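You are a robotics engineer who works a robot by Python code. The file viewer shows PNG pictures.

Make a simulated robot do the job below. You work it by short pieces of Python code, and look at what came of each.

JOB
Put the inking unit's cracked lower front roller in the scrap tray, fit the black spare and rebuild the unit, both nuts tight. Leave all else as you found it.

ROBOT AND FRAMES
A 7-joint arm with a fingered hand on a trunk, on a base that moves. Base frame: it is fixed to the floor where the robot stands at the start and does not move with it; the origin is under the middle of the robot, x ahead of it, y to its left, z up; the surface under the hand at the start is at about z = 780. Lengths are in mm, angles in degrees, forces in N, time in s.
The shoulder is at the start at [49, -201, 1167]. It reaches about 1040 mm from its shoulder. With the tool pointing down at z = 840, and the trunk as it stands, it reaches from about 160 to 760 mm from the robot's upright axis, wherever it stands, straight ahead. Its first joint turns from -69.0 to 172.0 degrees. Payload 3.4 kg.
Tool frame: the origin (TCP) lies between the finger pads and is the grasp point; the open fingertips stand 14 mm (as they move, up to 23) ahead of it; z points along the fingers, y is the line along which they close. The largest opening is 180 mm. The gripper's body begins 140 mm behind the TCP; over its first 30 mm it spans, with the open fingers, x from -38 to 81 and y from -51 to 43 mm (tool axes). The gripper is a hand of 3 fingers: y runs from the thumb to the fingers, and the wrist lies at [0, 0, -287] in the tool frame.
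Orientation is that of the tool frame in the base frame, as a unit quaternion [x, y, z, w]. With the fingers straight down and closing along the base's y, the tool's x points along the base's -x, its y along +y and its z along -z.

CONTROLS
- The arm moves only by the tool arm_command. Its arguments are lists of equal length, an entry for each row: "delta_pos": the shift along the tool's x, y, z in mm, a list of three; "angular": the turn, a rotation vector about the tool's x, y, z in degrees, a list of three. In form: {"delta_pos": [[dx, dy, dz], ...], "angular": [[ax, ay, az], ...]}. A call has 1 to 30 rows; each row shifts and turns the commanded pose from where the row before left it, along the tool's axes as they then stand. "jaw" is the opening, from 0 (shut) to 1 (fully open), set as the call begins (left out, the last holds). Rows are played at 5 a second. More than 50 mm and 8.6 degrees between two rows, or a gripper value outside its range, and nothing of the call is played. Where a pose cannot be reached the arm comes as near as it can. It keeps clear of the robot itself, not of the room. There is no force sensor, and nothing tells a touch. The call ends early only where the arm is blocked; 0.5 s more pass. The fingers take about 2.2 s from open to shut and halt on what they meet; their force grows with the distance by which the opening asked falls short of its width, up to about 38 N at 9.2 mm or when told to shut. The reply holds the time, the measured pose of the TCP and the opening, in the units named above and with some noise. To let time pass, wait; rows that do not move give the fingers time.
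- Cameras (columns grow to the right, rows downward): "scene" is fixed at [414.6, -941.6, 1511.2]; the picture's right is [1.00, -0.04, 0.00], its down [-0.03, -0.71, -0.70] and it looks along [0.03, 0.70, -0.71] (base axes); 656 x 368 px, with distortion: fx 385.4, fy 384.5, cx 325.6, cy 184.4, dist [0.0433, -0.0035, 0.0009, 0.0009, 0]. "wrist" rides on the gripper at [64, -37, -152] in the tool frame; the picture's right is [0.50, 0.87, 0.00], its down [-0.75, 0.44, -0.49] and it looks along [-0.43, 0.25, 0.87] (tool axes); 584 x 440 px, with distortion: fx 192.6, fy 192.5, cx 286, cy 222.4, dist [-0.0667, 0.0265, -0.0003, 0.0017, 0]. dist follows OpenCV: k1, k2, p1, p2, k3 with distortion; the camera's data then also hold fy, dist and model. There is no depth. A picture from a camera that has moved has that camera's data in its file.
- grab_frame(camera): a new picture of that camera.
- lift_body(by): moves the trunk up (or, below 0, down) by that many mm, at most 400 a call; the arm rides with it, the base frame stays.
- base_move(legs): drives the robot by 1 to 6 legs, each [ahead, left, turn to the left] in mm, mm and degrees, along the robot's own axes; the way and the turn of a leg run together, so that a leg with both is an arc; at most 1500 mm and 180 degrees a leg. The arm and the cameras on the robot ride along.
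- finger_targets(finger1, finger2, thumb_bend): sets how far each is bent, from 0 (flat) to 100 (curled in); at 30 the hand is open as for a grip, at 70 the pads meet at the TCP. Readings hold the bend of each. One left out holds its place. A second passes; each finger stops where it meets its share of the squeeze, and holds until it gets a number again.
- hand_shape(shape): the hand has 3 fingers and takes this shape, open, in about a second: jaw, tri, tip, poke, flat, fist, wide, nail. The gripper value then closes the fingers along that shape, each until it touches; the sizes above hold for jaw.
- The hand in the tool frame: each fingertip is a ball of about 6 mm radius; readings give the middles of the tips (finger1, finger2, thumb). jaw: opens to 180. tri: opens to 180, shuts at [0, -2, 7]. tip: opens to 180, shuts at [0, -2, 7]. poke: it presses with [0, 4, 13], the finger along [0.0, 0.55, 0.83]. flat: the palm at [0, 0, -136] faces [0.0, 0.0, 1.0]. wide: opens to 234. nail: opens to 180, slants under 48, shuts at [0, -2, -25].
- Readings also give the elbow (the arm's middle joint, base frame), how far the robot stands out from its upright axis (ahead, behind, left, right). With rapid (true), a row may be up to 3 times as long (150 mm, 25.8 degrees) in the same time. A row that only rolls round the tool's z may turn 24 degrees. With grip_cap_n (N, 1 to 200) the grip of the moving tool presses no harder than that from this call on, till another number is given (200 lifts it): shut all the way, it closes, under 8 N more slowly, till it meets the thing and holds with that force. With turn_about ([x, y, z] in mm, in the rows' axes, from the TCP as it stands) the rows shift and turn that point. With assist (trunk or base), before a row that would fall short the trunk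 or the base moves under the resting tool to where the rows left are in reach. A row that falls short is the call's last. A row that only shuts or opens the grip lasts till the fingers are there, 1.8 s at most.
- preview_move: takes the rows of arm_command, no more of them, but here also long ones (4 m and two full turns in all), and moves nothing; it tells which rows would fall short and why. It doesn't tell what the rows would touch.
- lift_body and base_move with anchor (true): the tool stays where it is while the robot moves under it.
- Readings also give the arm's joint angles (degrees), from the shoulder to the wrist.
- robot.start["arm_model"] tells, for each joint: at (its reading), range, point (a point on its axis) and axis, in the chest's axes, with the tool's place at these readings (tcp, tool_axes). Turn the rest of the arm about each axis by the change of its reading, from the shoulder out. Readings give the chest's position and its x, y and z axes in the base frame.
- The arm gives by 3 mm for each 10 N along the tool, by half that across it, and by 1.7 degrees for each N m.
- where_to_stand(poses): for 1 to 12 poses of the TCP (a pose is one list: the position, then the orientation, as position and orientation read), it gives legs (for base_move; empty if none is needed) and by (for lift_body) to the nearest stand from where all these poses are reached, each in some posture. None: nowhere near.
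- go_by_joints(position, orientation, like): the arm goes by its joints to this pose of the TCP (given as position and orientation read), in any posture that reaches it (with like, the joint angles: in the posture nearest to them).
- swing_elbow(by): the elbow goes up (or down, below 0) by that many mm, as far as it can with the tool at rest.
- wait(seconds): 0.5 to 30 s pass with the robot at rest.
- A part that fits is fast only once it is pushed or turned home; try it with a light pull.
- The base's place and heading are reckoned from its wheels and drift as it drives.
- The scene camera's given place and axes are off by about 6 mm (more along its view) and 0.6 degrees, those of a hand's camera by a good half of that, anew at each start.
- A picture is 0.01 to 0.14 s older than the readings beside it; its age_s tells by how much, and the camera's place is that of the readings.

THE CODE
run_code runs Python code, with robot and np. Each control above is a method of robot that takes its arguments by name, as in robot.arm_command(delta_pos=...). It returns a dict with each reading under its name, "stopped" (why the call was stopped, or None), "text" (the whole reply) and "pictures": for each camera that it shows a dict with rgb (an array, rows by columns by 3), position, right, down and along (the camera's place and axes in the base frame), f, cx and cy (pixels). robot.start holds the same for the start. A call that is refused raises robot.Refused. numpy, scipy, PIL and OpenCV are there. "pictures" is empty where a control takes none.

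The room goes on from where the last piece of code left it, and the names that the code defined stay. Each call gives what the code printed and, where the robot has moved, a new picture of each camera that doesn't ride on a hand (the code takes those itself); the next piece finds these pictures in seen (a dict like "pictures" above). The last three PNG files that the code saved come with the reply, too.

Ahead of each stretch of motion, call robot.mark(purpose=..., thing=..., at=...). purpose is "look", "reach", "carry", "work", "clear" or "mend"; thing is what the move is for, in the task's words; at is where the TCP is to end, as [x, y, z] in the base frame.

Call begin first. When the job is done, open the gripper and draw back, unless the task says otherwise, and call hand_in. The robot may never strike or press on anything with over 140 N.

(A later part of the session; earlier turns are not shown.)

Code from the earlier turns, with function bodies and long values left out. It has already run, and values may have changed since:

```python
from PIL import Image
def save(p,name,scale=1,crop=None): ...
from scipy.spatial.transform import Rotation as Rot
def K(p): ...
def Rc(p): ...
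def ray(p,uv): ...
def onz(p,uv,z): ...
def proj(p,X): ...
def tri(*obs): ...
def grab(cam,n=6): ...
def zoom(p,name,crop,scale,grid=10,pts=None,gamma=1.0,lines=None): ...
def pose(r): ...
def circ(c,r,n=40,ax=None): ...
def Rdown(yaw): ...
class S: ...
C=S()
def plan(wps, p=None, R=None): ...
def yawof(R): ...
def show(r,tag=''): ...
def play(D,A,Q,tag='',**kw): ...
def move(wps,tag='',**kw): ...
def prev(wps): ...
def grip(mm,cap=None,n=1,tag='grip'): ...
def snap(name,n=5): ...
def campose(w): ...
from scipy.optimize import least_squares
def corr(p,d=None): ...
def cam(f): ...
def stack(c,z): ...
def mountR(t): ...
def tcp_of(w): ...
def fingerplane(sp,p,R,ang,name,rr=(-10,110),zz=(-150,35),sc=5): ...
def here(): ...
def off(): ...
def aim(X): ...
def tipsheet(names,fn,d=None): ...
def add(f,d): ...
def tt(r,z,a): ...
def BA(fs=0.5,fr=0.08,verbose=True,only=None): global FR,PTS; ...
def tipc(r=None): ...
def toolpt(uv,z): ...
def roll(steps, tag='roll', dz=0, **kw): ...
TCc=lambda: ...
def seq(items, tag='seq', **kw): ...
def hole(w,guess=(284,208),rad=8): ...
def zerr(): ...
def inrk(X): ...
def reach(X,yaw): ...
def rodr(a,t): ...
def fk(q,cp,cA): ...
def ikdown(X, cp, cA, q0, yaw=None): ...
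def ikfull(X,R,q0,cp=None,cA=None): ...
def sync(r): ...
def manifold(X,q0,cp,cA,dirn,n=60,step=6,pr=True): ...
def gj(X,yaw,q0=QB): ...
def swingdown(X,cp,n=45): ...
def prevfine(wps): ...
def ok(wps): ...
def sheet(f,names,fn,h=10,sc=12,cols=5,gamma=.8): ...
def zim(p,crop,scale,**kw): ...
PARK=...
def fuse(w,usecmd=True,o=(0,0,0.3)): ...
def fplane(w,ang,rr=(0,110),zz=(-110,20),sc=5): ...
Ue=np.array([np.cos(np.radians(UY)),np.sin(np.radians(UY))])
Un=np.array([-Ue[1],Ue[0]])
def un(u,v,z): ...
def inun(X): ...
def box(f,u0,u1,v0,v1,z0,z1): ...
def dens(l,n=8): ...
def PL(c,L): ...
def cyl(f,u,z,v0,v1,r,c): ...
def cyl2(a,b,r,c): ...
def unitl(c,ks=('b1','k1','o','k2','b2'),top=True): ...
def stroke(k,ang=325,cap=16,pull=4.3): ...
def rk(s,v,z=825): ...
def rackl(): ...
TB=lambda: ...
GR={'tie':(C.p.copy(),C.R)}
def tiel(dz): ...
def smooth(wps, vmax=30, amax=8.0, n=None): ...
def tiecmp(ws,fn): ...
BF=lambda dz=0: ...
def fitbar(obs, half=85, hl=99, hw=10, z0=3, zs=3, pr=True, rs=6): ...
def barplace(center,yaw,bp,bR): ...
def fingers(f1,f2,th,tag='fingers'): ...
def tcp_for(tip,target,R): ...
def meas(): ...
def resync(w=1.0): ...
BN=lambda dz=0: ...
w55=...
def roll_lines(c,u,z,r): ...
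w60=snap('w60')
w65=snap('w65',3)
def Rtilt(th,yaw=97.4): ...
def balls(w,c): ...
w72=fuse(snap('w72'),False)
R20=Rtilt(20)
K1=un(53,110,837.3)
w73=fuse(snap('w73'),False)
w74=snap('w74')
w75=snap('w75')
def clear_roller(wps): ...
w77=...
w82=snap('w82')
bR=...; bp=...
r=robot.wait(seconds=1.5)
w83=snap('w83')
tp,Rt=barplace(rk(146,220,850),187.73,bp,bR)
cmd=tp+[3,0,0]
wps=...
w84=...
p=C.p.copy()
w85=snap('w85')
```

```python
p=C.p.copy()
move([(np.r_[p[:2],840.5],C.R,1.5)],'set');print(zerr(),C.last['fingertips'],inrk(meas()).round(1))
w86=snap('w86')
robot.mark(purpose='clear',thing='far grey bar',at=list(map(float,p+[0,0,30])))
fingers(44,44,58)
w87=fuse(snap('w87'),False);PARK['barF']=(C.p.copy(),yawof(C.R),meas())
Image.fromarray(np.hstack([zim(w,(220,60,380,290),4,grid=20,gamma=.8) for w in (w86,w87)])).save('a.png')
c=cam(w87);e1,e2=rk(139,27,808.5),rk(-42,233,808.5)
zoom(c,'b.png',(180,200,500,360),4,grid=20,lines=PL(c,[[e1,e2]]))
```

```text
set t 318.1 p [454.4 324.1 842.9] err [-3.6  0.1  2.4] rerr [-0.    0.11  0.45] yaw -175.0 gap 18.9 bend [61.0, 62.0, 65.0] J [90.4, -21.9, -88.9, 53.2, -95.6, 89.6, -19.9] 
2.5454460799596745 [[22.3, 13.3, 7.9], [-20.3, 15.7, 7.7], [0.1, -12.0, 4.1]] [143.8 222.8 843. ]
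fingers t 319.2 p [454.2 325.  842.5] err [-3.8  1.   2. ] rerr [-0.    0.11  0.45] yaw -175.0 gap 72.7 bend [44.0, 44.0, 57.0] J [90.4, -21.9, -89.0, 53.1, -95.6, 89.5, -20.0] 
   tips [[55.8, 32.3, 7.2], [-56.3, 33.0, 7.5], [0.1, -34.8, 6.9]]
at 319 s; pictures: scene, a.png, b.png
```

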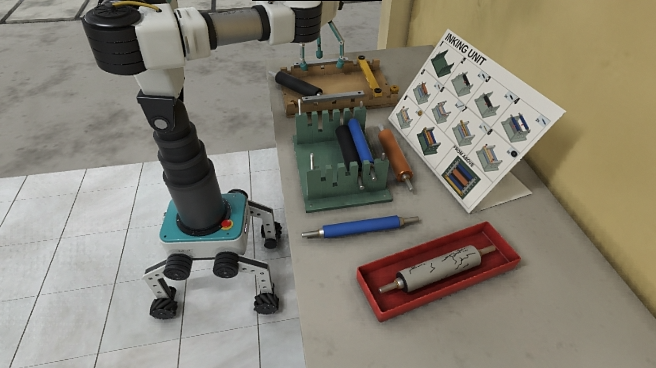

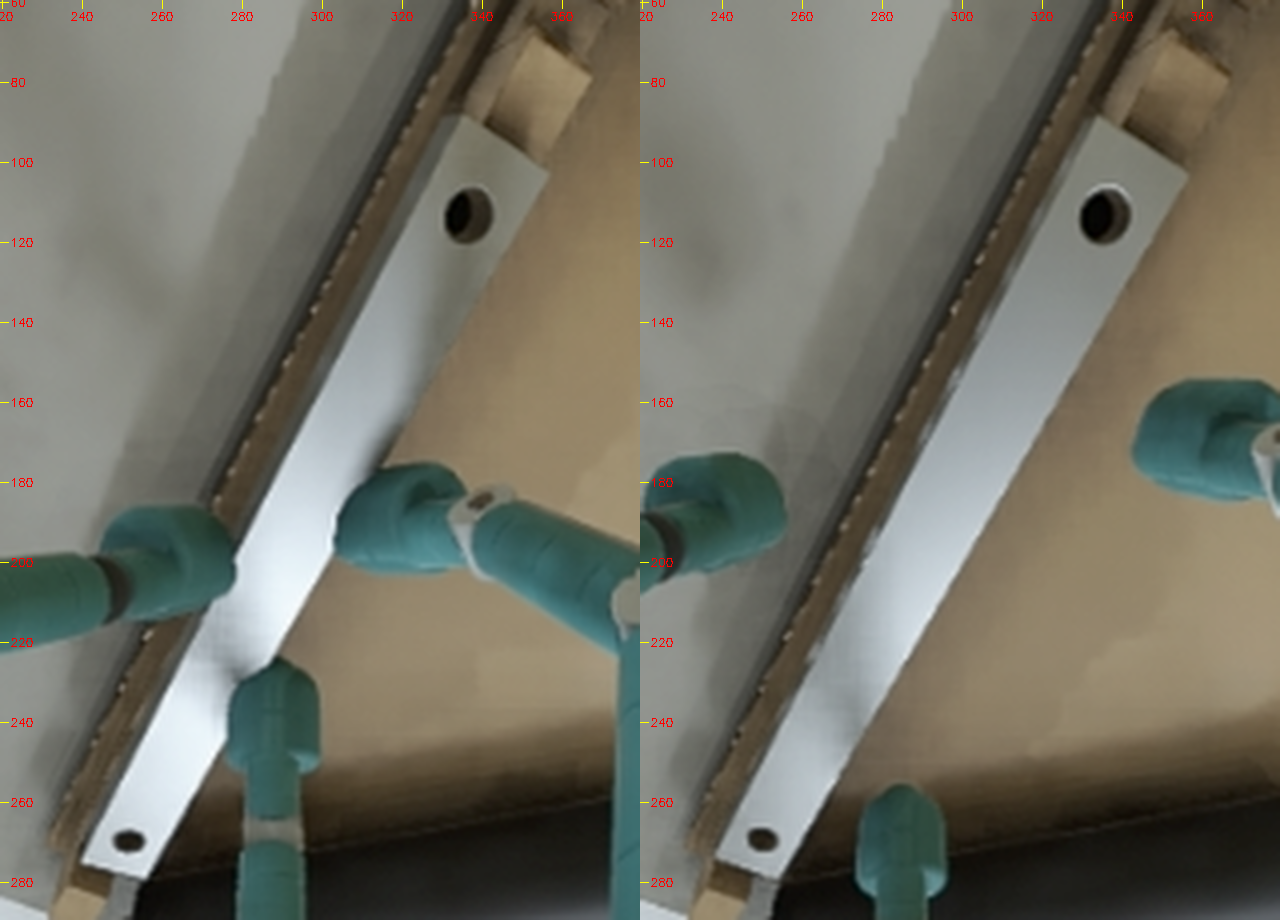

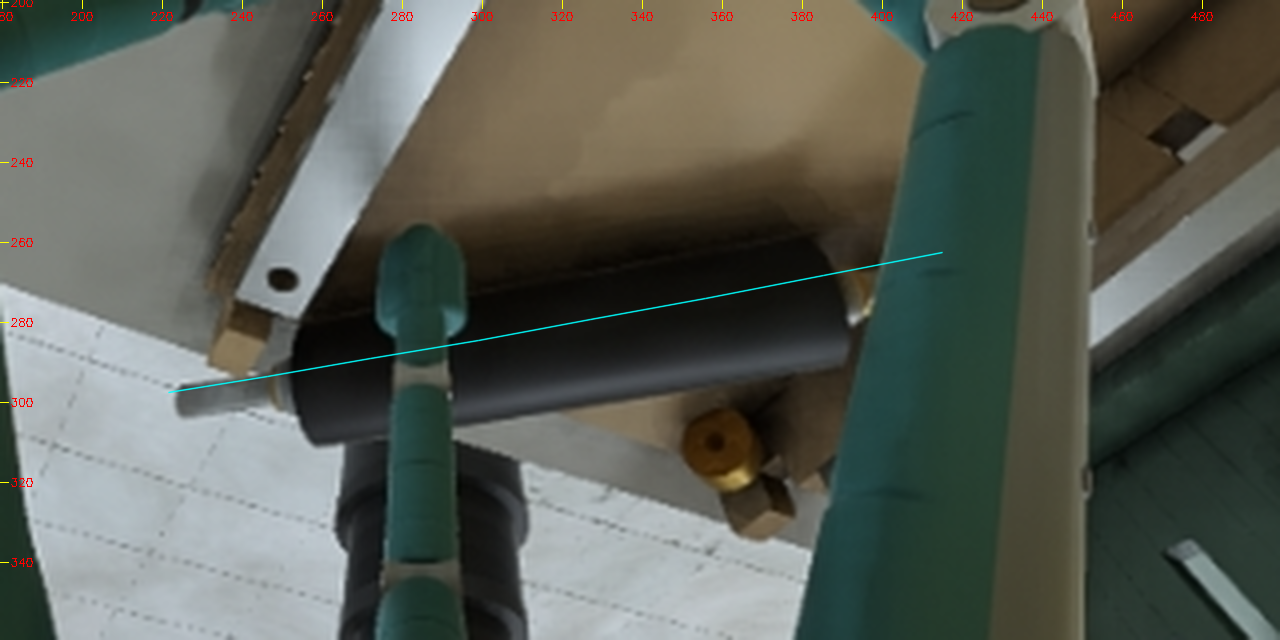

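```python
from scipy.ndimage import map_coordinates, gaussian_filter
def rsil(c,X,d,r,hb=88,hs=140,rs=6,parts='bse'):
    # silhouette sample points with an outward neighbour (3D)
    P=[];N=[]
    o=c['position']-X;o=o-d*(o@d);D=np.linalg.norm(o);e1=o/D;e2=np.cross(d,e1)
    def side(rad,ts):
        ca=rad/D;sa=np.sqrt(1-ca*ca)
        for sg in(1,-1):
            n=e1*ca+sg*e2*sa
            for t in ts: P.append(X+d*t+n*rad);N.append(n)
    if 'b' in parts: side(r,np.linspace(-hb+6,hb-6,24))
    if 's' in parts: side(rs,np.r_[np.linspace(114,hs-5,6),-np.linspace(114,hs-5,6)])
    if 'e' in parts:
        tc=(c['position']-X)@d
        for sg in(1,-1):
            for rad,h,angs in((r,hb,(-65,-50,-38,38,50,65)),(rs*.8,hs,(-30,0,30))):
                s=1 if sg*tc<h else -1
                for a in np.radians(angs): P.append(X+d*sg*h+rad*(s*e1*np.cos(a)+e2*np.sin(a)));N.append(d*sg)
    return np.array(P),np.array(N)
def rfit(c,X0,d0,r,fixz=None,fixdz=None,hb=88,freer=False,parts='bse',rng=(6,4,2.5,2),pr=True):
    im=gaussian_filter(np.sqrt(c['rgb'].astype(float)+4),(.6,.6,0));d0=d0/np.linalg.norm(d0)
    a1=np.cross([0,0,1.],d0);a1/=np.linalg.norm(a1);a2=np.cross(d0,a1);x=np.zeros(7)
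    def pose_(x):
        d=d0+a1*np.radians(x[3])+a2*np.radians(x[4]);return X0+d0*x[0]+a1*x[1]+a2*x[2],d/np.linalg.norm(d)
    for R_ in rng:
        P,N=rsil(c,*pose_(x),r+x[5],hb+x[6],parts=parts);U=proj(c,P);n=proj(c,P+N)-U;n/=np.linalg.norm(n,axis=1)[:,None]
        s=np.arange(-R_-.5,R_+.6,.25);Q=U[:,None]+n[:,None]*s[None,:,None]
        V=np.stack([map_coordinates(im[...,k],[Q[...,1],Q[...,0]],order=1,mode='nearest') for k in range(3)],-1)
        G=np.linalg.norm(V[:,4:]-V[:,:-4],axis=2);sm=s[2:-2];k=(G*np.exp(-.5*(sm/(R_*1.2))**2)).argmax(1);T=U+n*sm[k][:,None];W=np.clip(G.max(1)/1.2,0,1)
        def f(x):
            P,_=rsil(c,*pose_(x),r+x[5],hb+x[6],parts=parts);X,d=pose_(x)
            return np.r_[((proj(c,P)-T)*n).sum(1)*W/.4,x[:5]/[8,8,8,4,4],x[5:]/(2 if freer else .01),0 if fixz is None else (X[2]-fixz)/.05,0 if fixdz is None else (d[2]-fixdz)/.0005]
        o=least_squares(f,x,loss='cauchy');x=o.x
    X,d=pose_(x)
    if pr: print('x',x.round(2),'inl',int((np.abs(o.fun[:len(T)])<2).sum()),len(T))
    return X,d,T
def rshow(c,X,d,r,T=None,crop=(190,10,430,320),sc=3,hb=88):
    P,_=rsil(c,X,d,r,hb);return zim(c,crop,sc,grid=20,gamma=.7,pts=proj(c,P))
# radii from the seated cracked roller and the parked ones
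c=cam(fuse(w75,False));X,d,T=rfit(c,K1,np.r_[Un,0],21,freer=True);print(inun(X).round(1),d.round(3));i1=rshow(c,X,d,21)
c=cam(fuse(w65,False));X,d,T=rfit(c,un(244.5,111,803),np.r_[Un,0],21,fixdz=0,freer=True);print(inun(X).round(1),d.round(3));i2=rshow(c,X,d,21)
c=cam(w72);X,d,T=rfit(c,un(96,-113,797),np.r_[Ue,0],15,fixdz=0,freer=True);print(inun(X).round(1),d.round(3));i3=rshow(c,X,d,15)
Image.fromarray(np.hstack([i1,i2,i3])).save('a.png')
c=cam(w87);a=onz(c,(223.5,300),808.5);b=onz(c,(389,275),808.5);print(inrk(a).round(1),inrk(b).round(1),np.linalg.norm(a-b))
```

```text
x [ 0.79 -2.17 -2.84 -0.04 -0.1   1.32  0.39] inl 79 90
[ 55.2 110.8 834.5] [-0.128  0.992 -0.002]
x [ 1.28 -0.7  -1.64  0.76  0.    0.86  1.36] inl 79 90
[245.2 112.3 801.4] [-0.142  0.99   0.   ]
x [ 0.67 -1.25 -3.25 -0.11  0.   -0.1   1.83] inl 83 90
[  96.7 -114.2  793.7] [0.992 0.127 0.   ]
[-45.8 228.8 808.5] [106.1  43.2 808.5] 239.8286753170376
at 319 s; pictures: none, as the robot has not moved
```

```python
rsil.__defaults__=(88.4,138.2,5.9,'bse')
SPc=rk(41.7,121.8,808.3);RS=Rdown(137)
robot.mark(purpose='reach',thing='black spare roller',at=list(map(float,SPc+[0,0,3])))
p=C.p.copy()
wps=smooth([(np.r_[p[:2],868],C.R),(rk(80,160,875),Rdown(152)),(SPc+[3.5,0,45],RS)],vmax=30)
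if ok(wps):
    move(wps,'to spare');print(C.last['fingertips'],inrk(meas()).round(1))
    w88=fuse(snap('w88'),False);c=cam(w88)
    X,d,T=rfit(c,SPc,RS.apply([1,0,0]),20.5,fixdz=0,freer=True,hb=88.4);print(inrk(X).round(1),np.degrees(np.arctan2(-d[1],-d[0])),RS.inv().apply(X-meas()).round(1))
    Image.fromarray(rshow(c,X,d,20.5,crop=(150,10,470,330))).save('a.png')
```

```text
10 every row is in reach

to spare t 322.4 p [366.6 209.2 855.3] err [-3.2 -1.5  2. ] rerr [0.08 0.21 0.18] yaw 137.2 gap 72.9 bend [44.0, 44.0, 57.0] J [90.1, -4.3, -88.2, 90.7, -95.4, 92.0, 47.6] 
[[55.8, 32.3, 7.2], [-56.3, 33.0, 7.5], [0.1, -34.8, 6.9]] [ 43.  120.8 855.7]
x [ 1.98  3.73  0.56  0.75  0.    0.89 -1.74] inl 75 90
[ 45.8 122.6 808.9] 137.74619743913757 [ 0.4 -3.4 46.9]
at 322 s; pictures: scene, a.png
```

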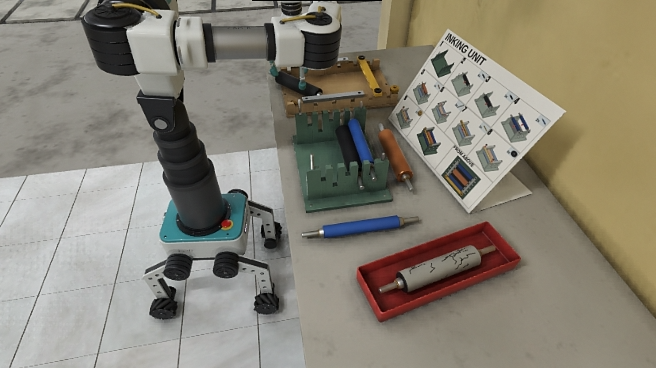

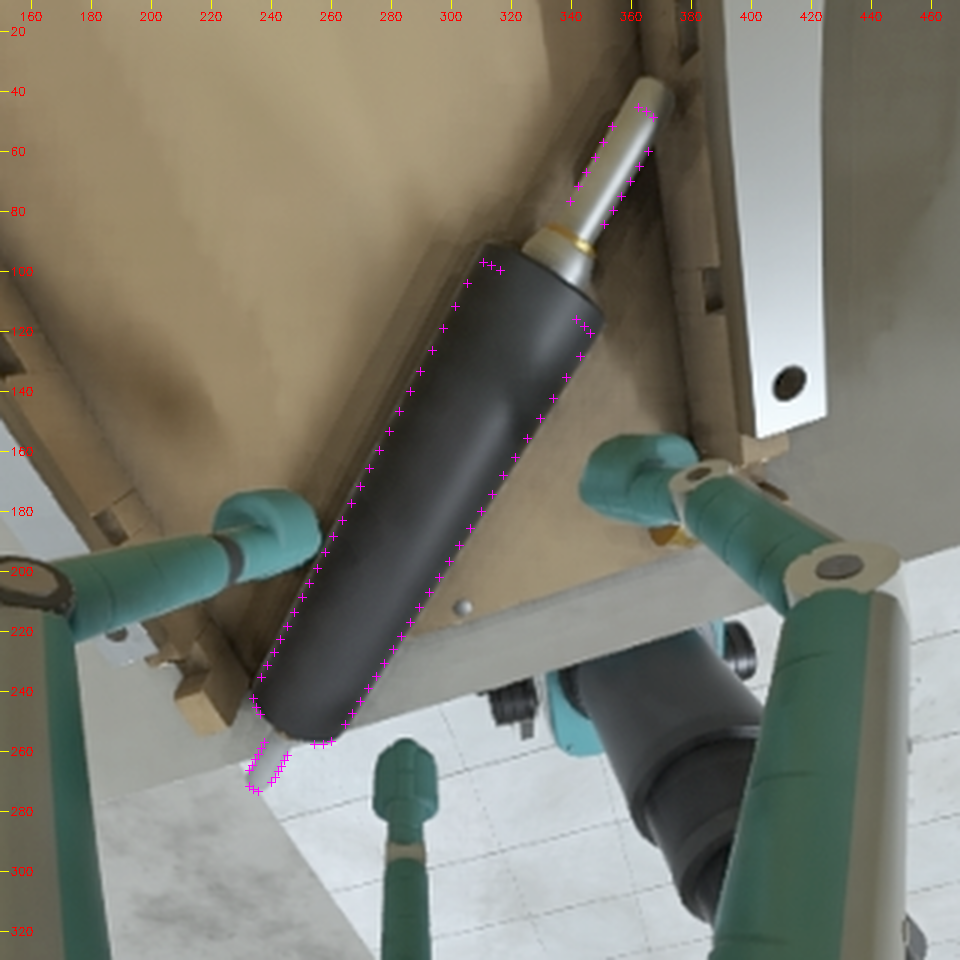

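```python
X,d,T=rfit(c,X+d*7,d,21.3,fixdz=0,freer=True,hb=88.4);print(inrk(X).round(1),np.degrees(np.arctan2(-d[1],-d[0])),RS.inv().apply(X-meas()).round(1))
Image.fromarray(rshow(c,X,d,21.8,crop=(150,10,470,330))).save('a.png')
```

```text
x [-2.46  0.67  4.29  0.02  0.   -0.4  -0.37] inl 76 90
[ 49.3 119.6 813.2] 137.76215422827116 [ 5.  -4.1 42.6]
at 322 s; pictures: a.png
```

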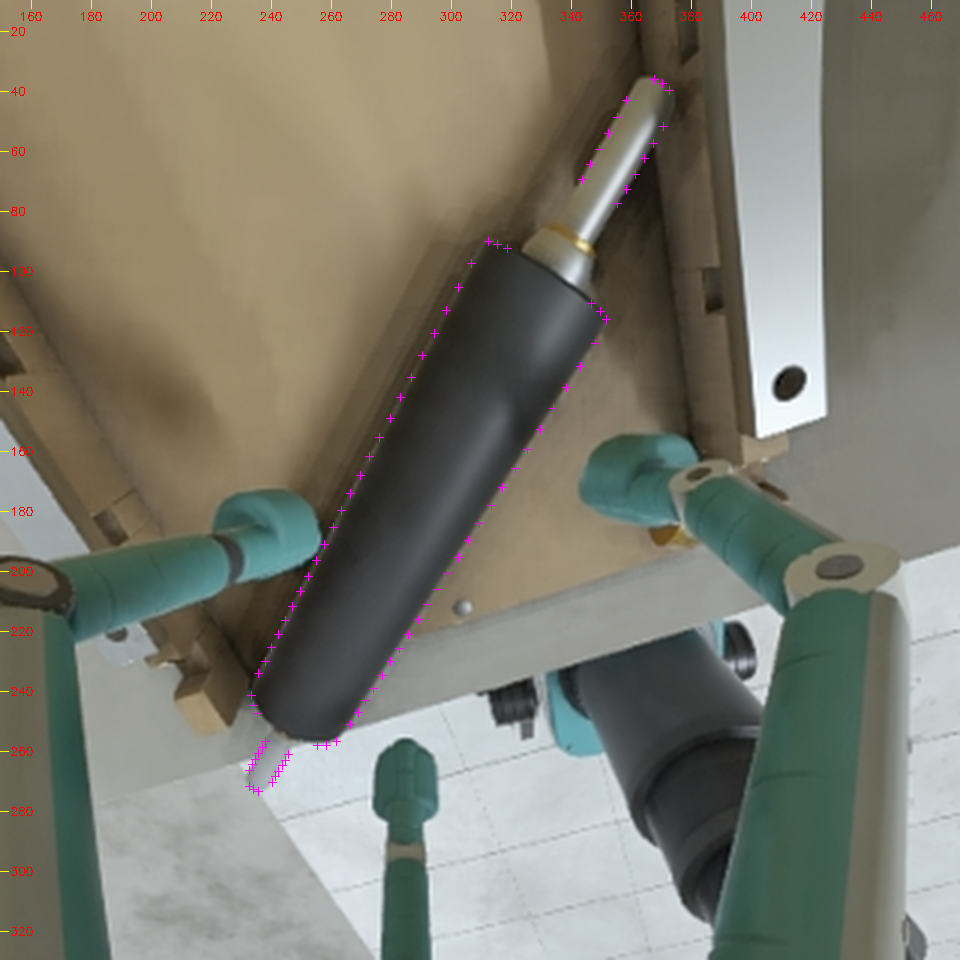

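```python
RS=Rdown(137.6)
pm=meas();cpos=c['position'];Xs=cpos+(X-cpos)*(810.5-cpos[2])/(X[2]-cpos[2])
tg=C.p+(Xs-RS.apply([0,-0.5,0])-pm);tg[2]=812-zerr()
move([(tg+[0,0,10],RS,12),(tg,RS,4)],'down',grip_cap_n=32)
w89=fuse(snap('w89'),False);c=cam(w89)
X,d,T=rfit(c,Xs,d,21.2,fixdz=0,freer=True,hb=88.4);print(inrk(X).round(1),np.degrees(np.arctan2(-d[1],-d[0])),RS.inv().apply(X-meas()).round(1),meas().round(1))
Image.fromarray(np.hstack([rshow(c,X,d,21.2),zim(w74,(190,10,430,320),3,grid=20,gamma=.7)])).save('a.png')
```

```text
down t 324.0 p [370.9 209.8 809.4] err [-4.1 -0.4 -0.2] rerr [ 0.17 -0.19  0.31] yaw 137.9 gap 72.9 bend [44.0, 44.0, 57.0] J [87.0, -4.1, -91.6, 89.7, -98.8, 88.8, 46.2] 
x [ 0.24  1.09  0.4   0.1  -0.    0.49 -0.61] inl 81 90
[ 49.4 120.5 810.9] 137.863308971416 [ 1.9 -2.  -1. ] [371.4 210.3 809.9]
at 324 s; pictures: scene, a.png
```

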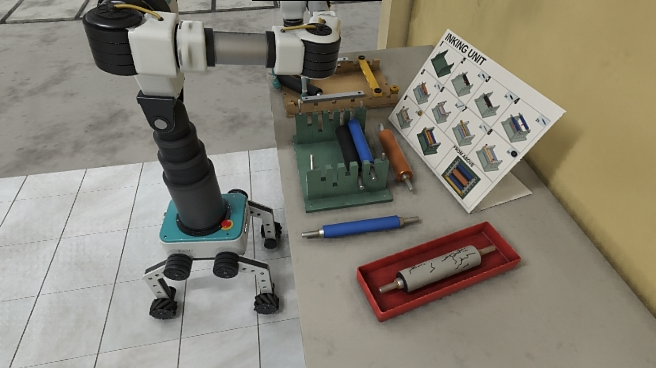

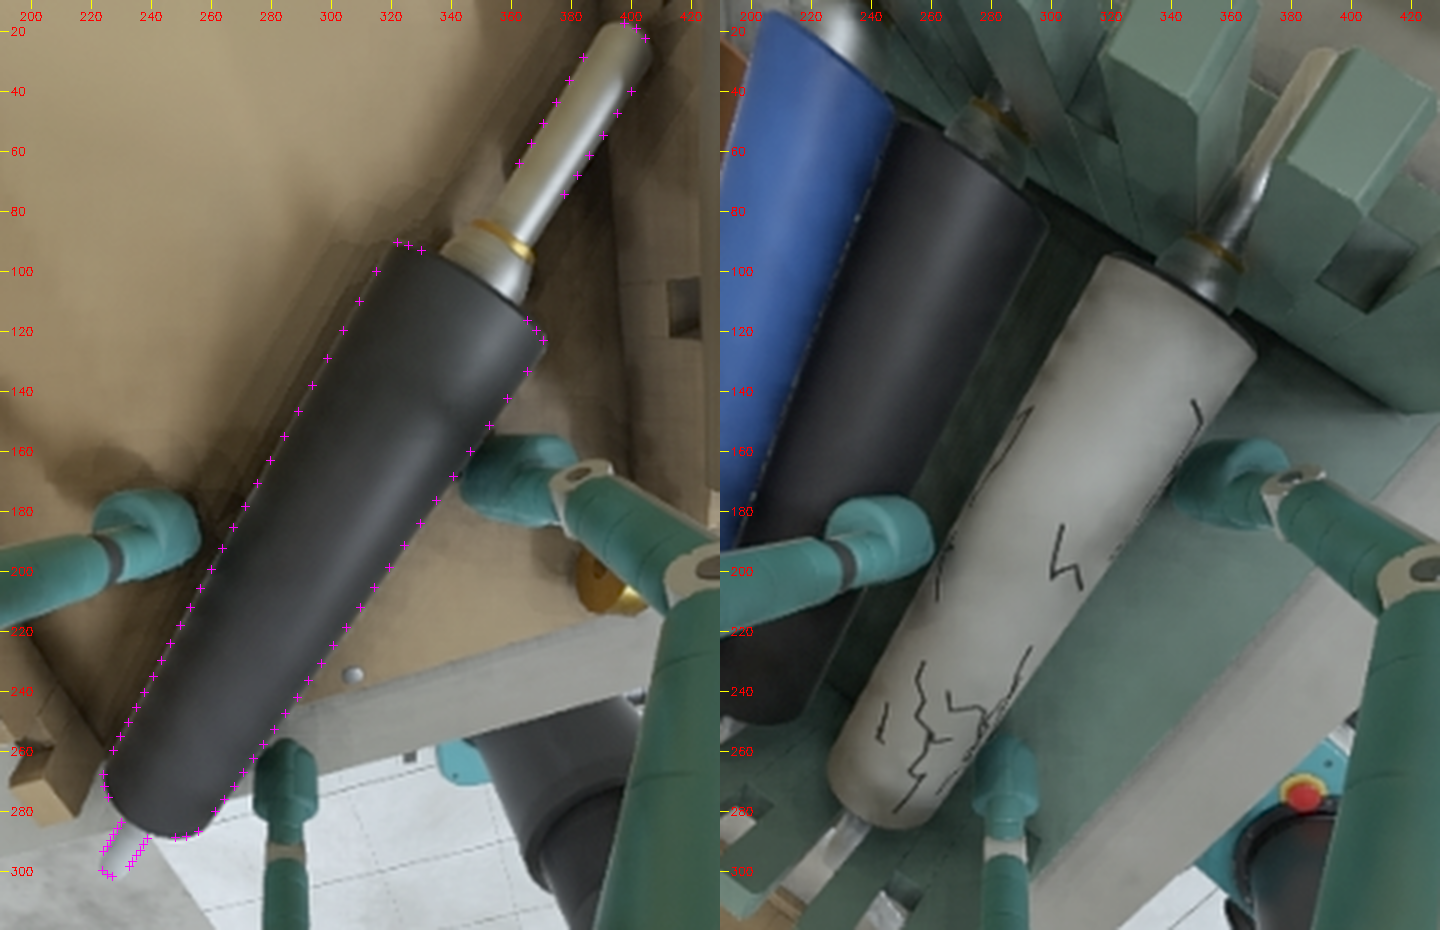

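```python
move([(C.p+RS.apply([1.5,-1.2,-2.2]),RS,3)],'trim')
fingers(52.5,52.5,80);print(meas().round(1),off().round(1))
robot.mark(purpose='carry',thing='black spare roller',at=list(map(float,GR['k1'][2])))
p=C.p.copy()
move([(p+RS.apply([-1,0,-4]),RS,3),(p+RS.apply([-8,0,-9]),RS,4),(p+RS.apply([-8,0,-24]),RS,5),(p+RS.apply([-8,0,-50]),RS,9)],'lift')
print(meas().round(1),off().round(1),C.last['fingertips'])
w90=snap('w90')
def inhand(w,r,x0=(0,0,2),hb=88.4,show_=None,**kw):
    c=dict(TCc());c['rgb']=w['rgb']
    # the tool frame is turned over so that its z is up for the fitter
    F=np.diag([1.,-1,-1]);c2=dict(c)
    for k in('position','right','down','along'): c2[k]=F@c[k]
    X,d,T=rfit(c2,F@np.array(x0,float),np.array([1.,0,0]),r,hb=hb,**kw)
    if show_ is not None: show_.append(rshow(c2,X,d,r,hb=hb))
    X=F@X;d=F@d;print('in hand',X.round(1),'yaw %.2f pitch %.2f'%(np.degrees(d[1]),np.degrees(d[2])));return X,d
S_=[];HK=inhand(w75,22,show_=S_);inhand(w77,22);HS_=inhand(w90,21.5,show_=S_)
Image.fromarray(np.hstack(S_)).save('a.png')
```

```text
trim t 324.6 p [373.9 209.8 812.4] err [-3.  -0.3  0.6] rerr [ 0.17 -0.19  0.31] yaw 137.9 gap 72.9 bend [44.0, 44.0, 57.0] J [87.2, -4.1, -91.5, 89.5, -98.6, 88.9, 46.0] 
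fingers t 326.1 p [374.4 209.2 811. ] err [-2.5 -0.9 -0.8] rerr [ 0.11 -0.04  0.2 ] yaw 137.8 gap 49.9 bend [50.0, 50.0, 62.0] J [87.1, -4.0, -91.5, 89.5, -98.7, 88.9, 46.0] 
   tips [[42.3, 26.7, 7.8], [-44.6, 27.2, 7.0], [-0.2, -23.2, 6.7]]
[374.  209.6 811. ] [-3.2 -0.1 -0.7]
lift t 329.5 p [366.6 215.7 861.8] err [-4.4  0.2  0. ] rerr [ 0.17 -0.19  0.2 ] yaw 137.8 gap 50.1 bend [51.0, 50.0, 62.0] J [90.2, -5.0, -87.1, 90.5, -95.6, 93.3, 47.5] 
[366.8 216.2 862.1] [-3.9  1.1  0.7] [[42.7, 24.7, 8.5], [-43.1, 25.8, 6.9], [-0.2, -23.2, 6.7]]
x [-0.44  1.79 -1.65  0.05  0.93  0.   -0.  ] inl 80 90
in hand [-0.4 -1.8  3.7] yaw -0.05 pitch -0.93
x [-0.94  3.71 -0.61  0.3   1.13 -0.   -0.  ] inl 81 90
in hand [-0.9 -3.7  2.6] yaw -0.30 pitch -1.13
x [ 0.79 -0.89  1.76  0.25 -0.6  -0.   -0.  ] inl 81 90
in hand [0.8 0.9 0.2] yaw -0.25 pitch 0.60
at 330 s; pictures: scene, a.png
```

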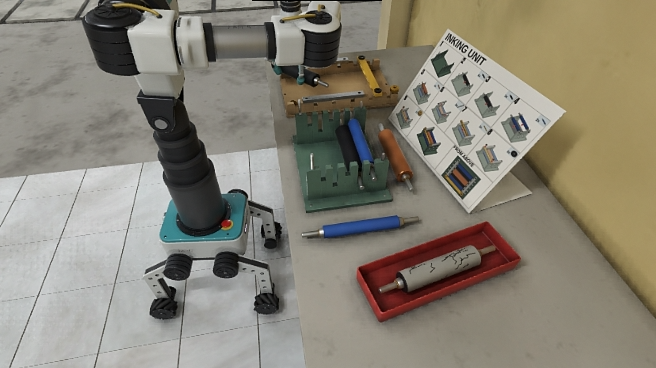

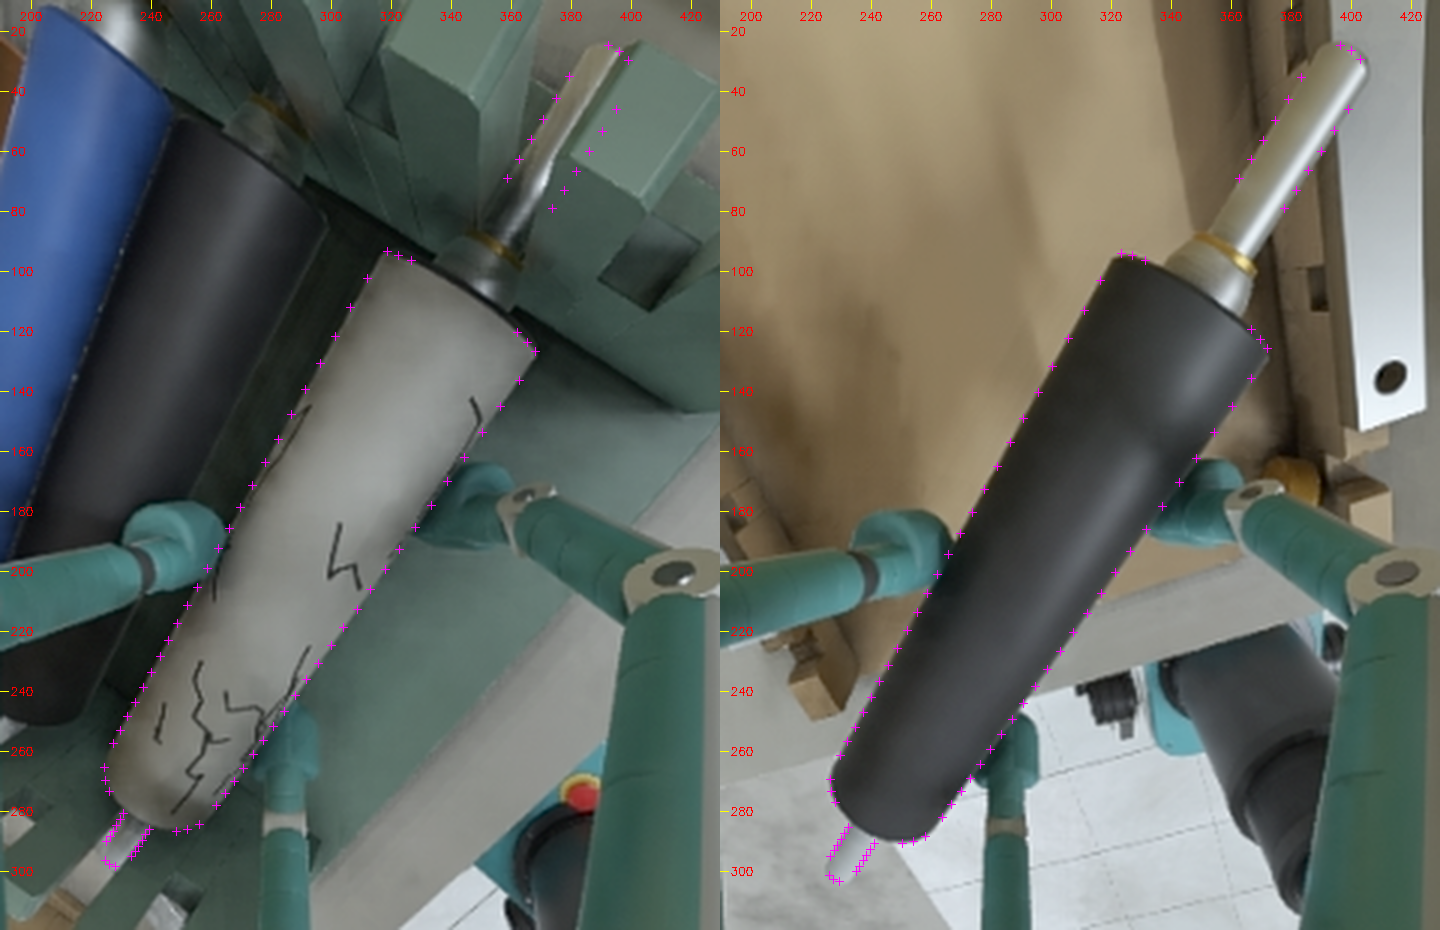

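```python
def teeth(us=(25,55,85,115,145),hw=6.5,z=893.5):
    L=[];e=[-13]+[x for u in us for x in(u-hw,u+hw)]+[183]
    for v in(0,220):
        for a,b in zip(e[::2],e[1::2]): L.append([un(a,v-10,z),un(b,v-10,z),un(b,v+10,z),un(a,v+10,z),un(a,v-10,z)])
    return L
c=cam(w73);c2=cam(w55)
Image.fromarray(np.vstack([np.hstack([zim(c,(250,0,460,150),4,grid=20,gamma=.7,lines=PL(c,teeth())),zim(c,(180,230,285,305),8,grid=20,gamma=.7,lines=PL(c,teeth()))]),np.hstack([zim(c2,(250,10,460,160),4,grid=20,gamma=.7,lines=PL(c2,teeth())),zim(c2,(195,230,300,305),8,grid=20,gamma=.7,lines=PL(c2,teeth()))])])).save('a.png')
Image.fromarray(np.hstack([zim(w75,(310,10,440,130),7,grid=20,gamma=.7),zim(w60,(310,10,440,130),7,grid=20,gamma=.7)])).save('b.png')
```

```text
at 330 s; pictures: a.png, b.png
```

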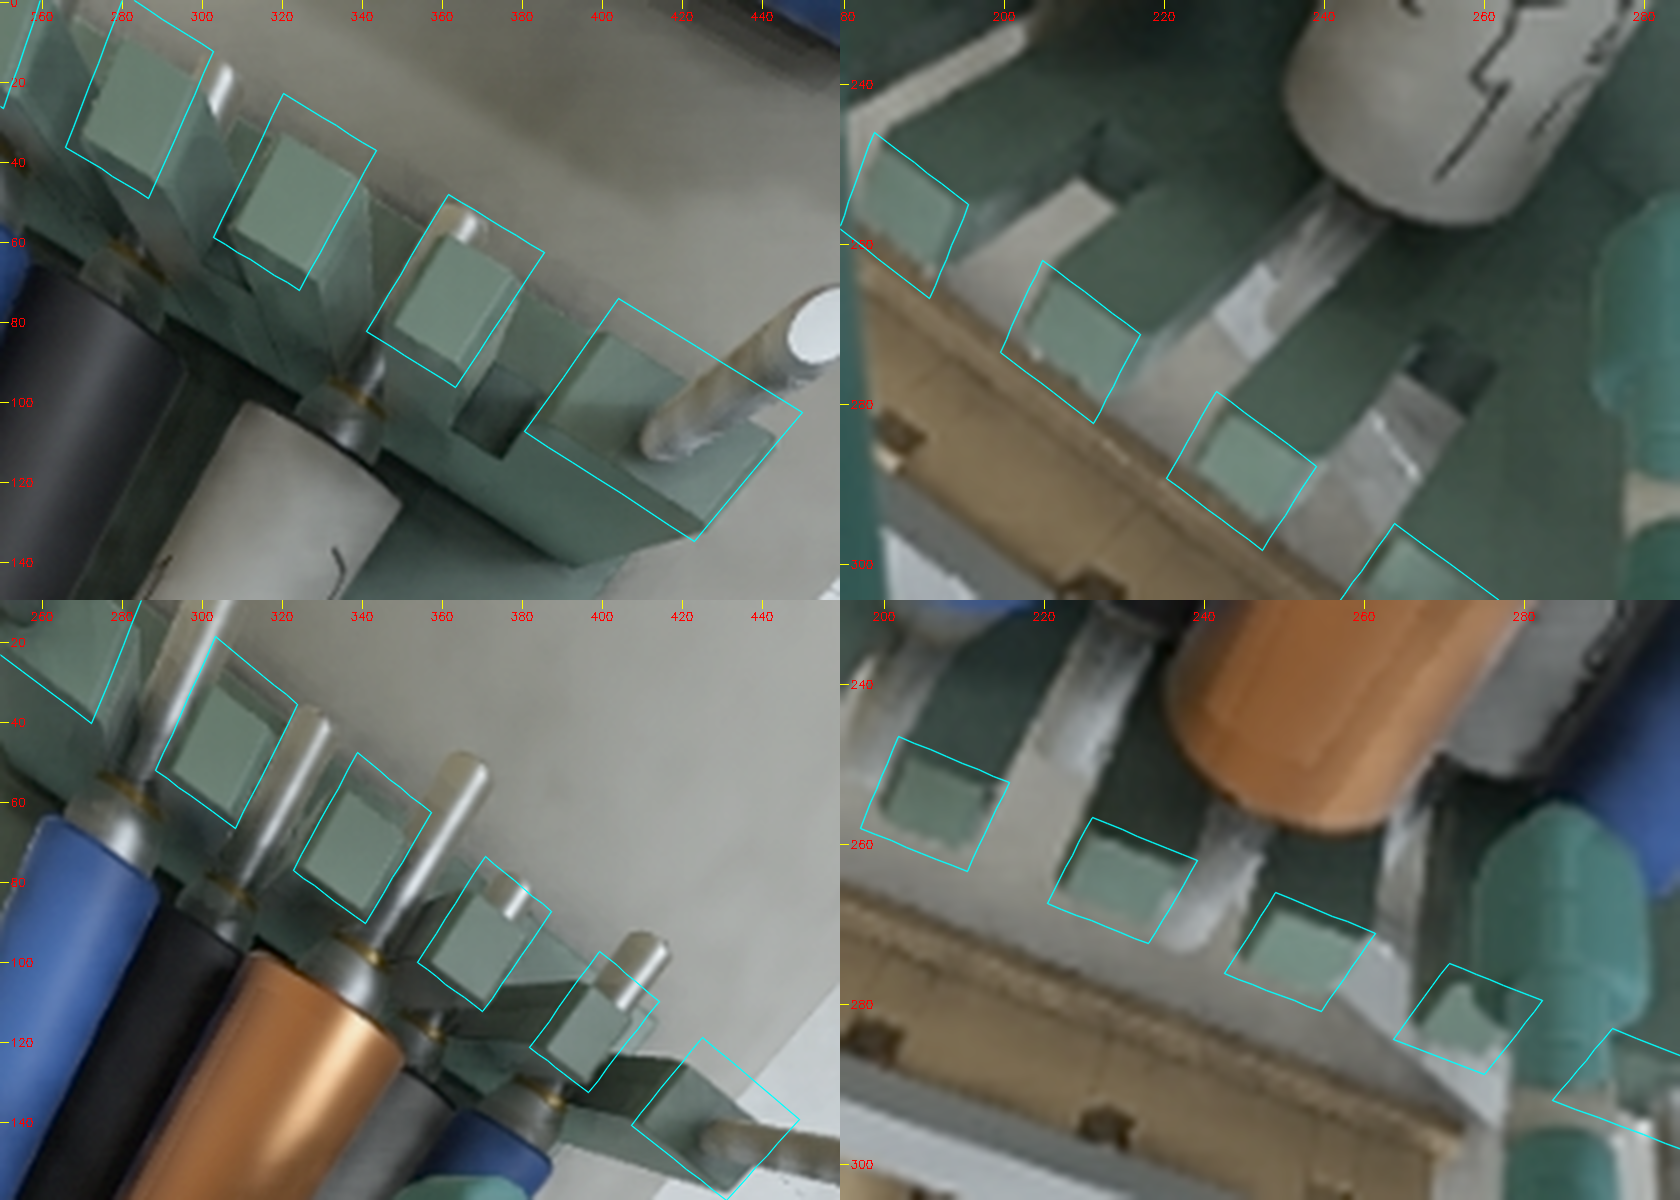

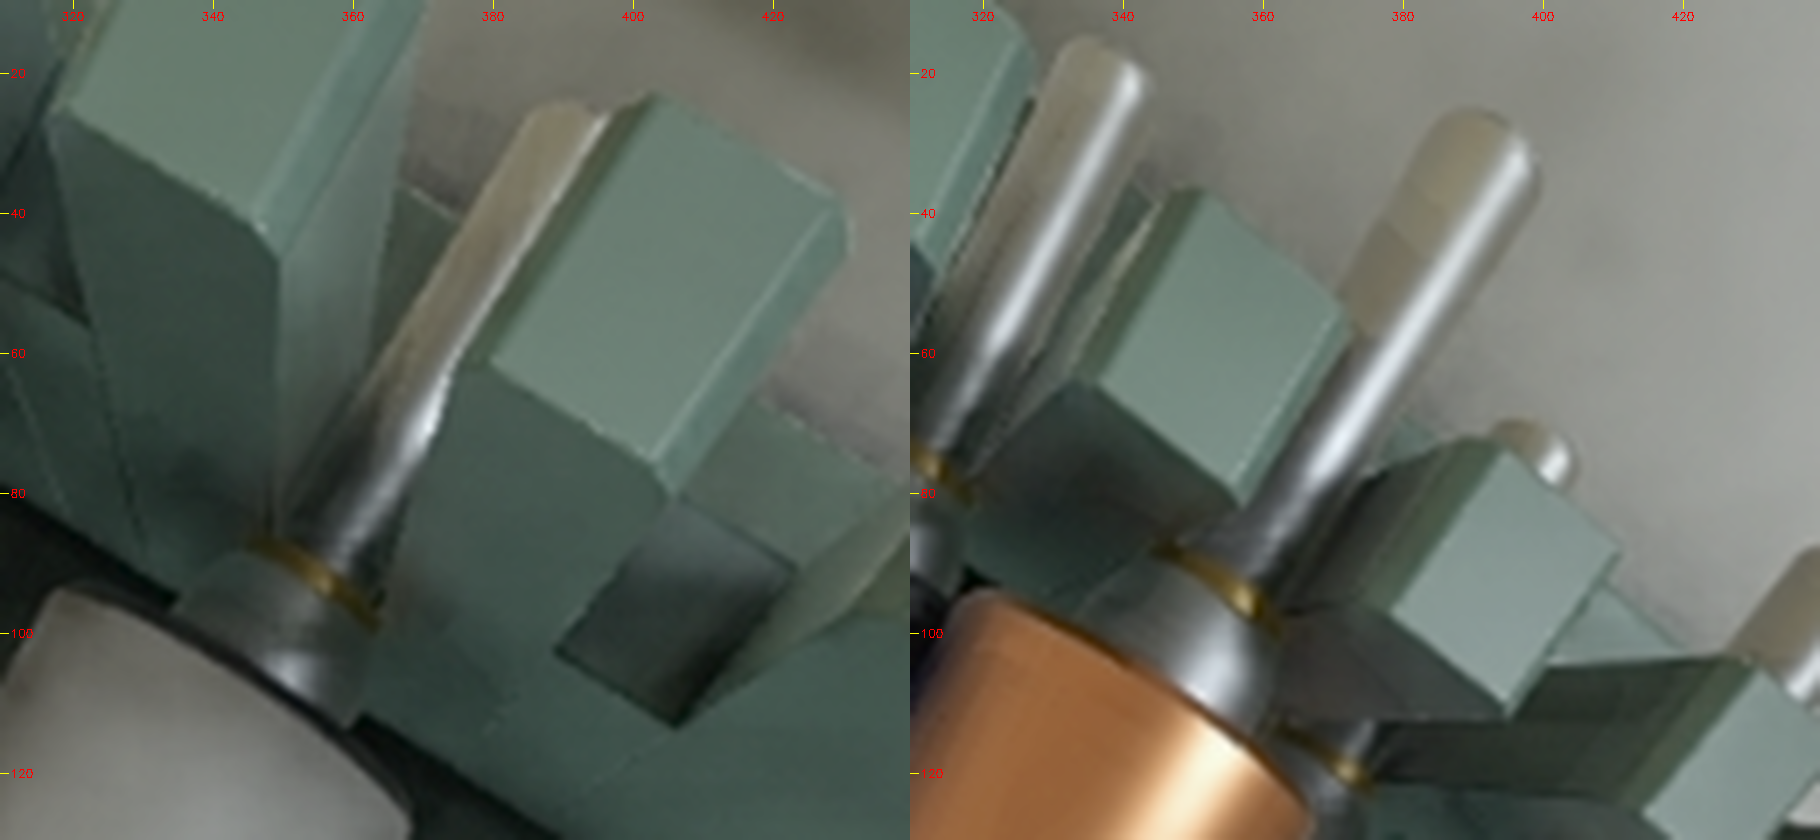

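```python
def rplace(ax,R,H):
    X,d=H;Rc_=R*Rot.from_rotvec([0,0,-d[1]]);return ax-Rc_.apply(X),Rc_
tp,Rt=rplace(un(55,110.3,912),R20,HS_)
p=C.p.copy()
wps=smooth([(np.r_[p[:2]+[5,-15],915],Rdown(133)),(un(66,330,962),Rtilt(6,112)),(un(62,150,962),Rtilt(17,99)),(tp+[2,0,18],Rt),(tp+[2,0,0],Rt)],n=28)
print(max(np.linalg.norm(np.diff([w[0] for w in wps],axis=0),axis=1)));clear_roller(wps)
if ok(wps):
    move(wps,'carry');print(C.last['fingertips'],inun(meas()).round(1),off().round(1))
    w91=fuse(snap('w91'),False);c=cam(w91);S_=[]
    H=inhand(w91,21.5,x0=HS_[0],show_=S_);pp,RR=tcp_of(w91)
    for t in(-110,110): print(inun(pp+RR.apply(H[0]+H[1]*t)).round(1))
    Image.fromarray(np.hstack([S_[0],zim(c,(190,10,430,320),3,grid=20,gamma=.7,lines=PL(c,teeth(hw=9)))])).save('a.png')
```

```text
29.716772238531934
[(211, None), (209, None), (207, None), (203, None), (198, None), (191, None), (181, None), (167, None), (151, None), (135, None), (121, None), (110, 958.0), (101, 961.0), (92, 961.0), (84, 960.0), (78, 959.0), (73, 958.0), (69, 958.0), (67, 958.0), (65, 958.0), (65, 958.0), (62, 953.0), (59, 943.0), (59, 932.0), (58, 923.0), (58, 916.0), (58, 911.0), (58, 910.0)]
28 every row is in reach

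carry t 336.4 p [ 454.5 -170.6  913.2] err [-1.7  0.3  0.7] rerr [-0.16  0.15  0.23] yaw 97.4 gap 49.4 bend [51.0, 51.0, 62.0] J [89.7, 60.6, -76.3, 131.1, -104.4, 89.4, 61.7] 
[[42.7, 24.7, 8.5], [-43.1, 25.8, 6.9], [-0.2, -23.2, 6.7]] [ 55.3 111.4 913.3] [-3.2  0.3  1. ]
x [-0.52  0.69  2.07  0.33 -0.03  0.   -0.  ] inl 75 90
in hand [ 0.3  0.2 -1.8] yaw -0.33 pitch 0.03
[ 53.9 221.1 914.6]
[ 55.2   1.1 915.4]
at 336 s; pictures: scene, a.png
```

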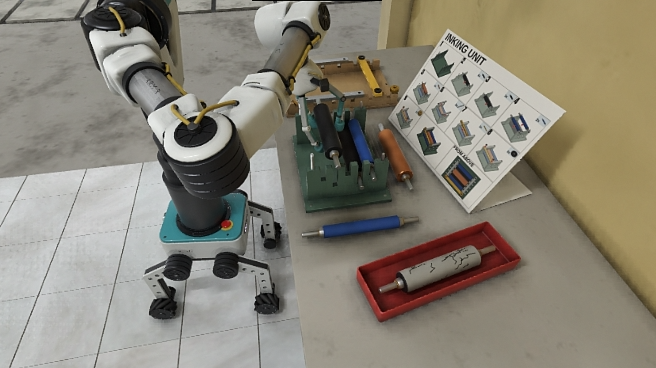

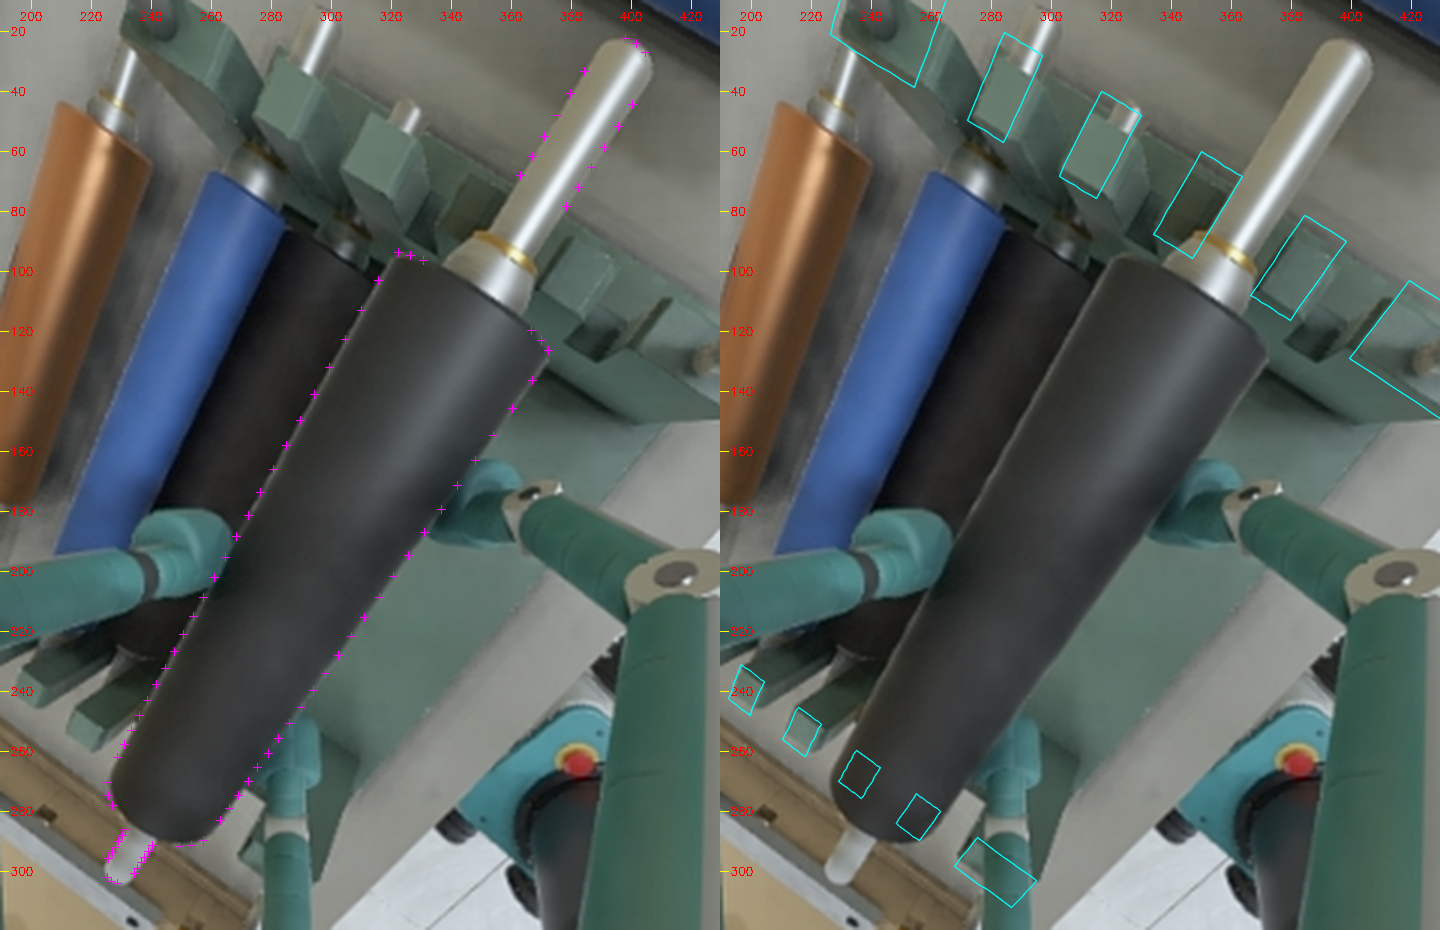

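```python
robot.mark(purpose='work',thing='black spare roller',at=list(map(float,un(55.5,110.5,834.5))))
p=C.p.copy()+np.r_[Un,0]*-0.7+np.r_[Ue,0]*0.3;z0=zerr()
move([(np.r_[p[:2],899],C.R,7),(np.r_[p[:2],884],C.R,3)],'enter');e=zerr();print(z0,e,inun(meas()).round(1),C.last['fingertips'])
w92=snap('w92')
if e<z0+2:
    move([(np.r_[p[:2],842],C.R,6),(np.r_[p[:2],834],C.R,2.5)],'down');print(zerr(),inun(meas()).round(1),C.last['fingertips'])
w93=snap('w93')
Image.fromarray(np.hstack([zim(w,(190,10,430,320),2,grid=20,gamma=.7) for w in (w92,w93,w75)])).save('a.png')
```

```text
enter t 338.2 p [ 453.7 -171.8  886.5] err [-2.9 -0.3  2.5] rerr [-0.05  0.08  0.09] yaw 97.2 gap 48.7 bend [51.0, 51.0, 62.0] J [86.6, 61.2, -77.7, 131.4, -108.1, 87.0, 61.9] 
0.8140414598095731 2.508738086478047 [ 55.1 110.2 886.5] [[42.2, 25.3, 7.5], [-43.1, 25.8, 6.9], [-0.2, -23.2, 6.7]]
down t 340.7 p [ 453.7 -172.5  834. ] err [-2.9 -1.   0. ] rerr [0.27 0.1  0.14] yaw 97.2 gap 48.1 bend [51.0, 51.0, 62.0] J [82.0, 61.4, -81.5, 131.3, -114.9, 82.4, 62.9] 
-0.33676910103952196 [ 54.8 110.  833.7] [[41.8, 24.1, 7.6], [-41.9, 25.0, 7.0], [-0.2, -23.2, 6.7]]
at 341 s; pictures: scene, a.png
```

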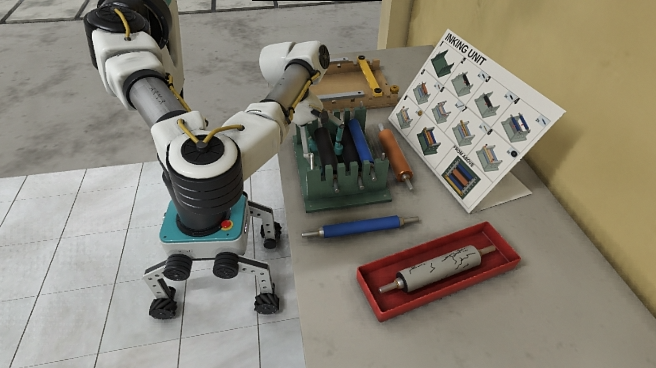

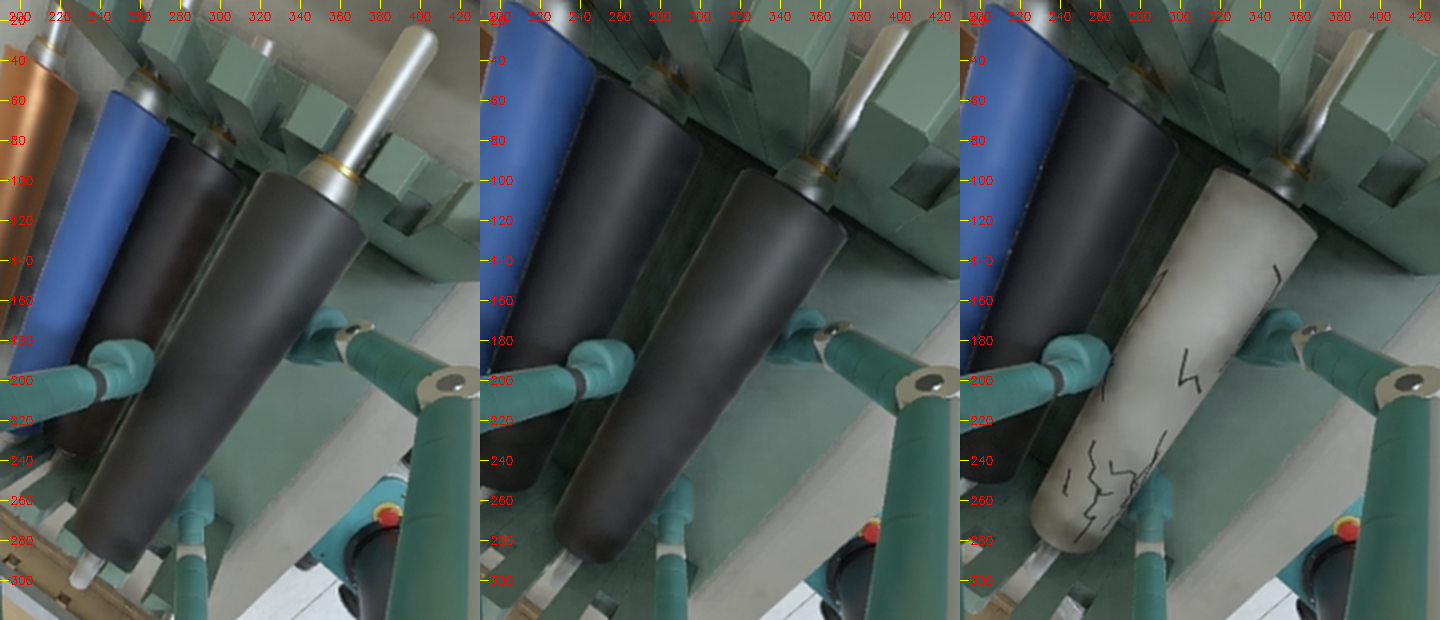

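```python
p=C.p.copy()
move([(p+[0,0,-4.5],C.R,1.5)],'press');print(zerr(),inun(meas()).round(1),C.last['fingertips'])
w94=fuse(snap('w94'),False);c=cam(w94)
X,d,T=rfit(c,un(55,110.5,836),np.r_[Un,0],21.5);print(inun(X).round(1),d.round(3))
c=cam(w75);X,d,T=rfit(c,un(55,110.5,836),np.r_[Un,0],22,hb=88.4);print(inun(X).round(1),d.round(3))
Image.fromarray(np.hstack([zim(w,(190,10,430,320),2,grid=20,gamma=.7) for w in (w93,w94,w75)])).save('a.png')
```

```text
press t 341.6 p [ 454.  -170.5  834.2] err [-2.6  1.   4.7] rerr [0.08 0.09 0.28] yaw 97.4 gap 47.7 bend [51.0, 51.0, 62.0] J [81.9, 61.4, -81.6, 131.1, -115.1, 82.2, 62.7] 
4.267974637162297 [ 55.4 111.3 833.8] [[42.0, 24.0, 6.6], [-41.9, 25.0, 7.0], [-0.2, -23.2, 6.7]]
x [-0.53  0.07  0.23  0.12  0.71  0.    0.  ] inl 75 90
[ 54.9 110.  836.2] [-0.131  0.991  0.012]
x [ 0.48  0.02  0.23 -0.17 -1.06  0.   -0.  ] inl 80 90
[ 55.  111.  836.2] [-0.126  0.992 -0.018]
at 342 s; pictures: scene, a.png
```

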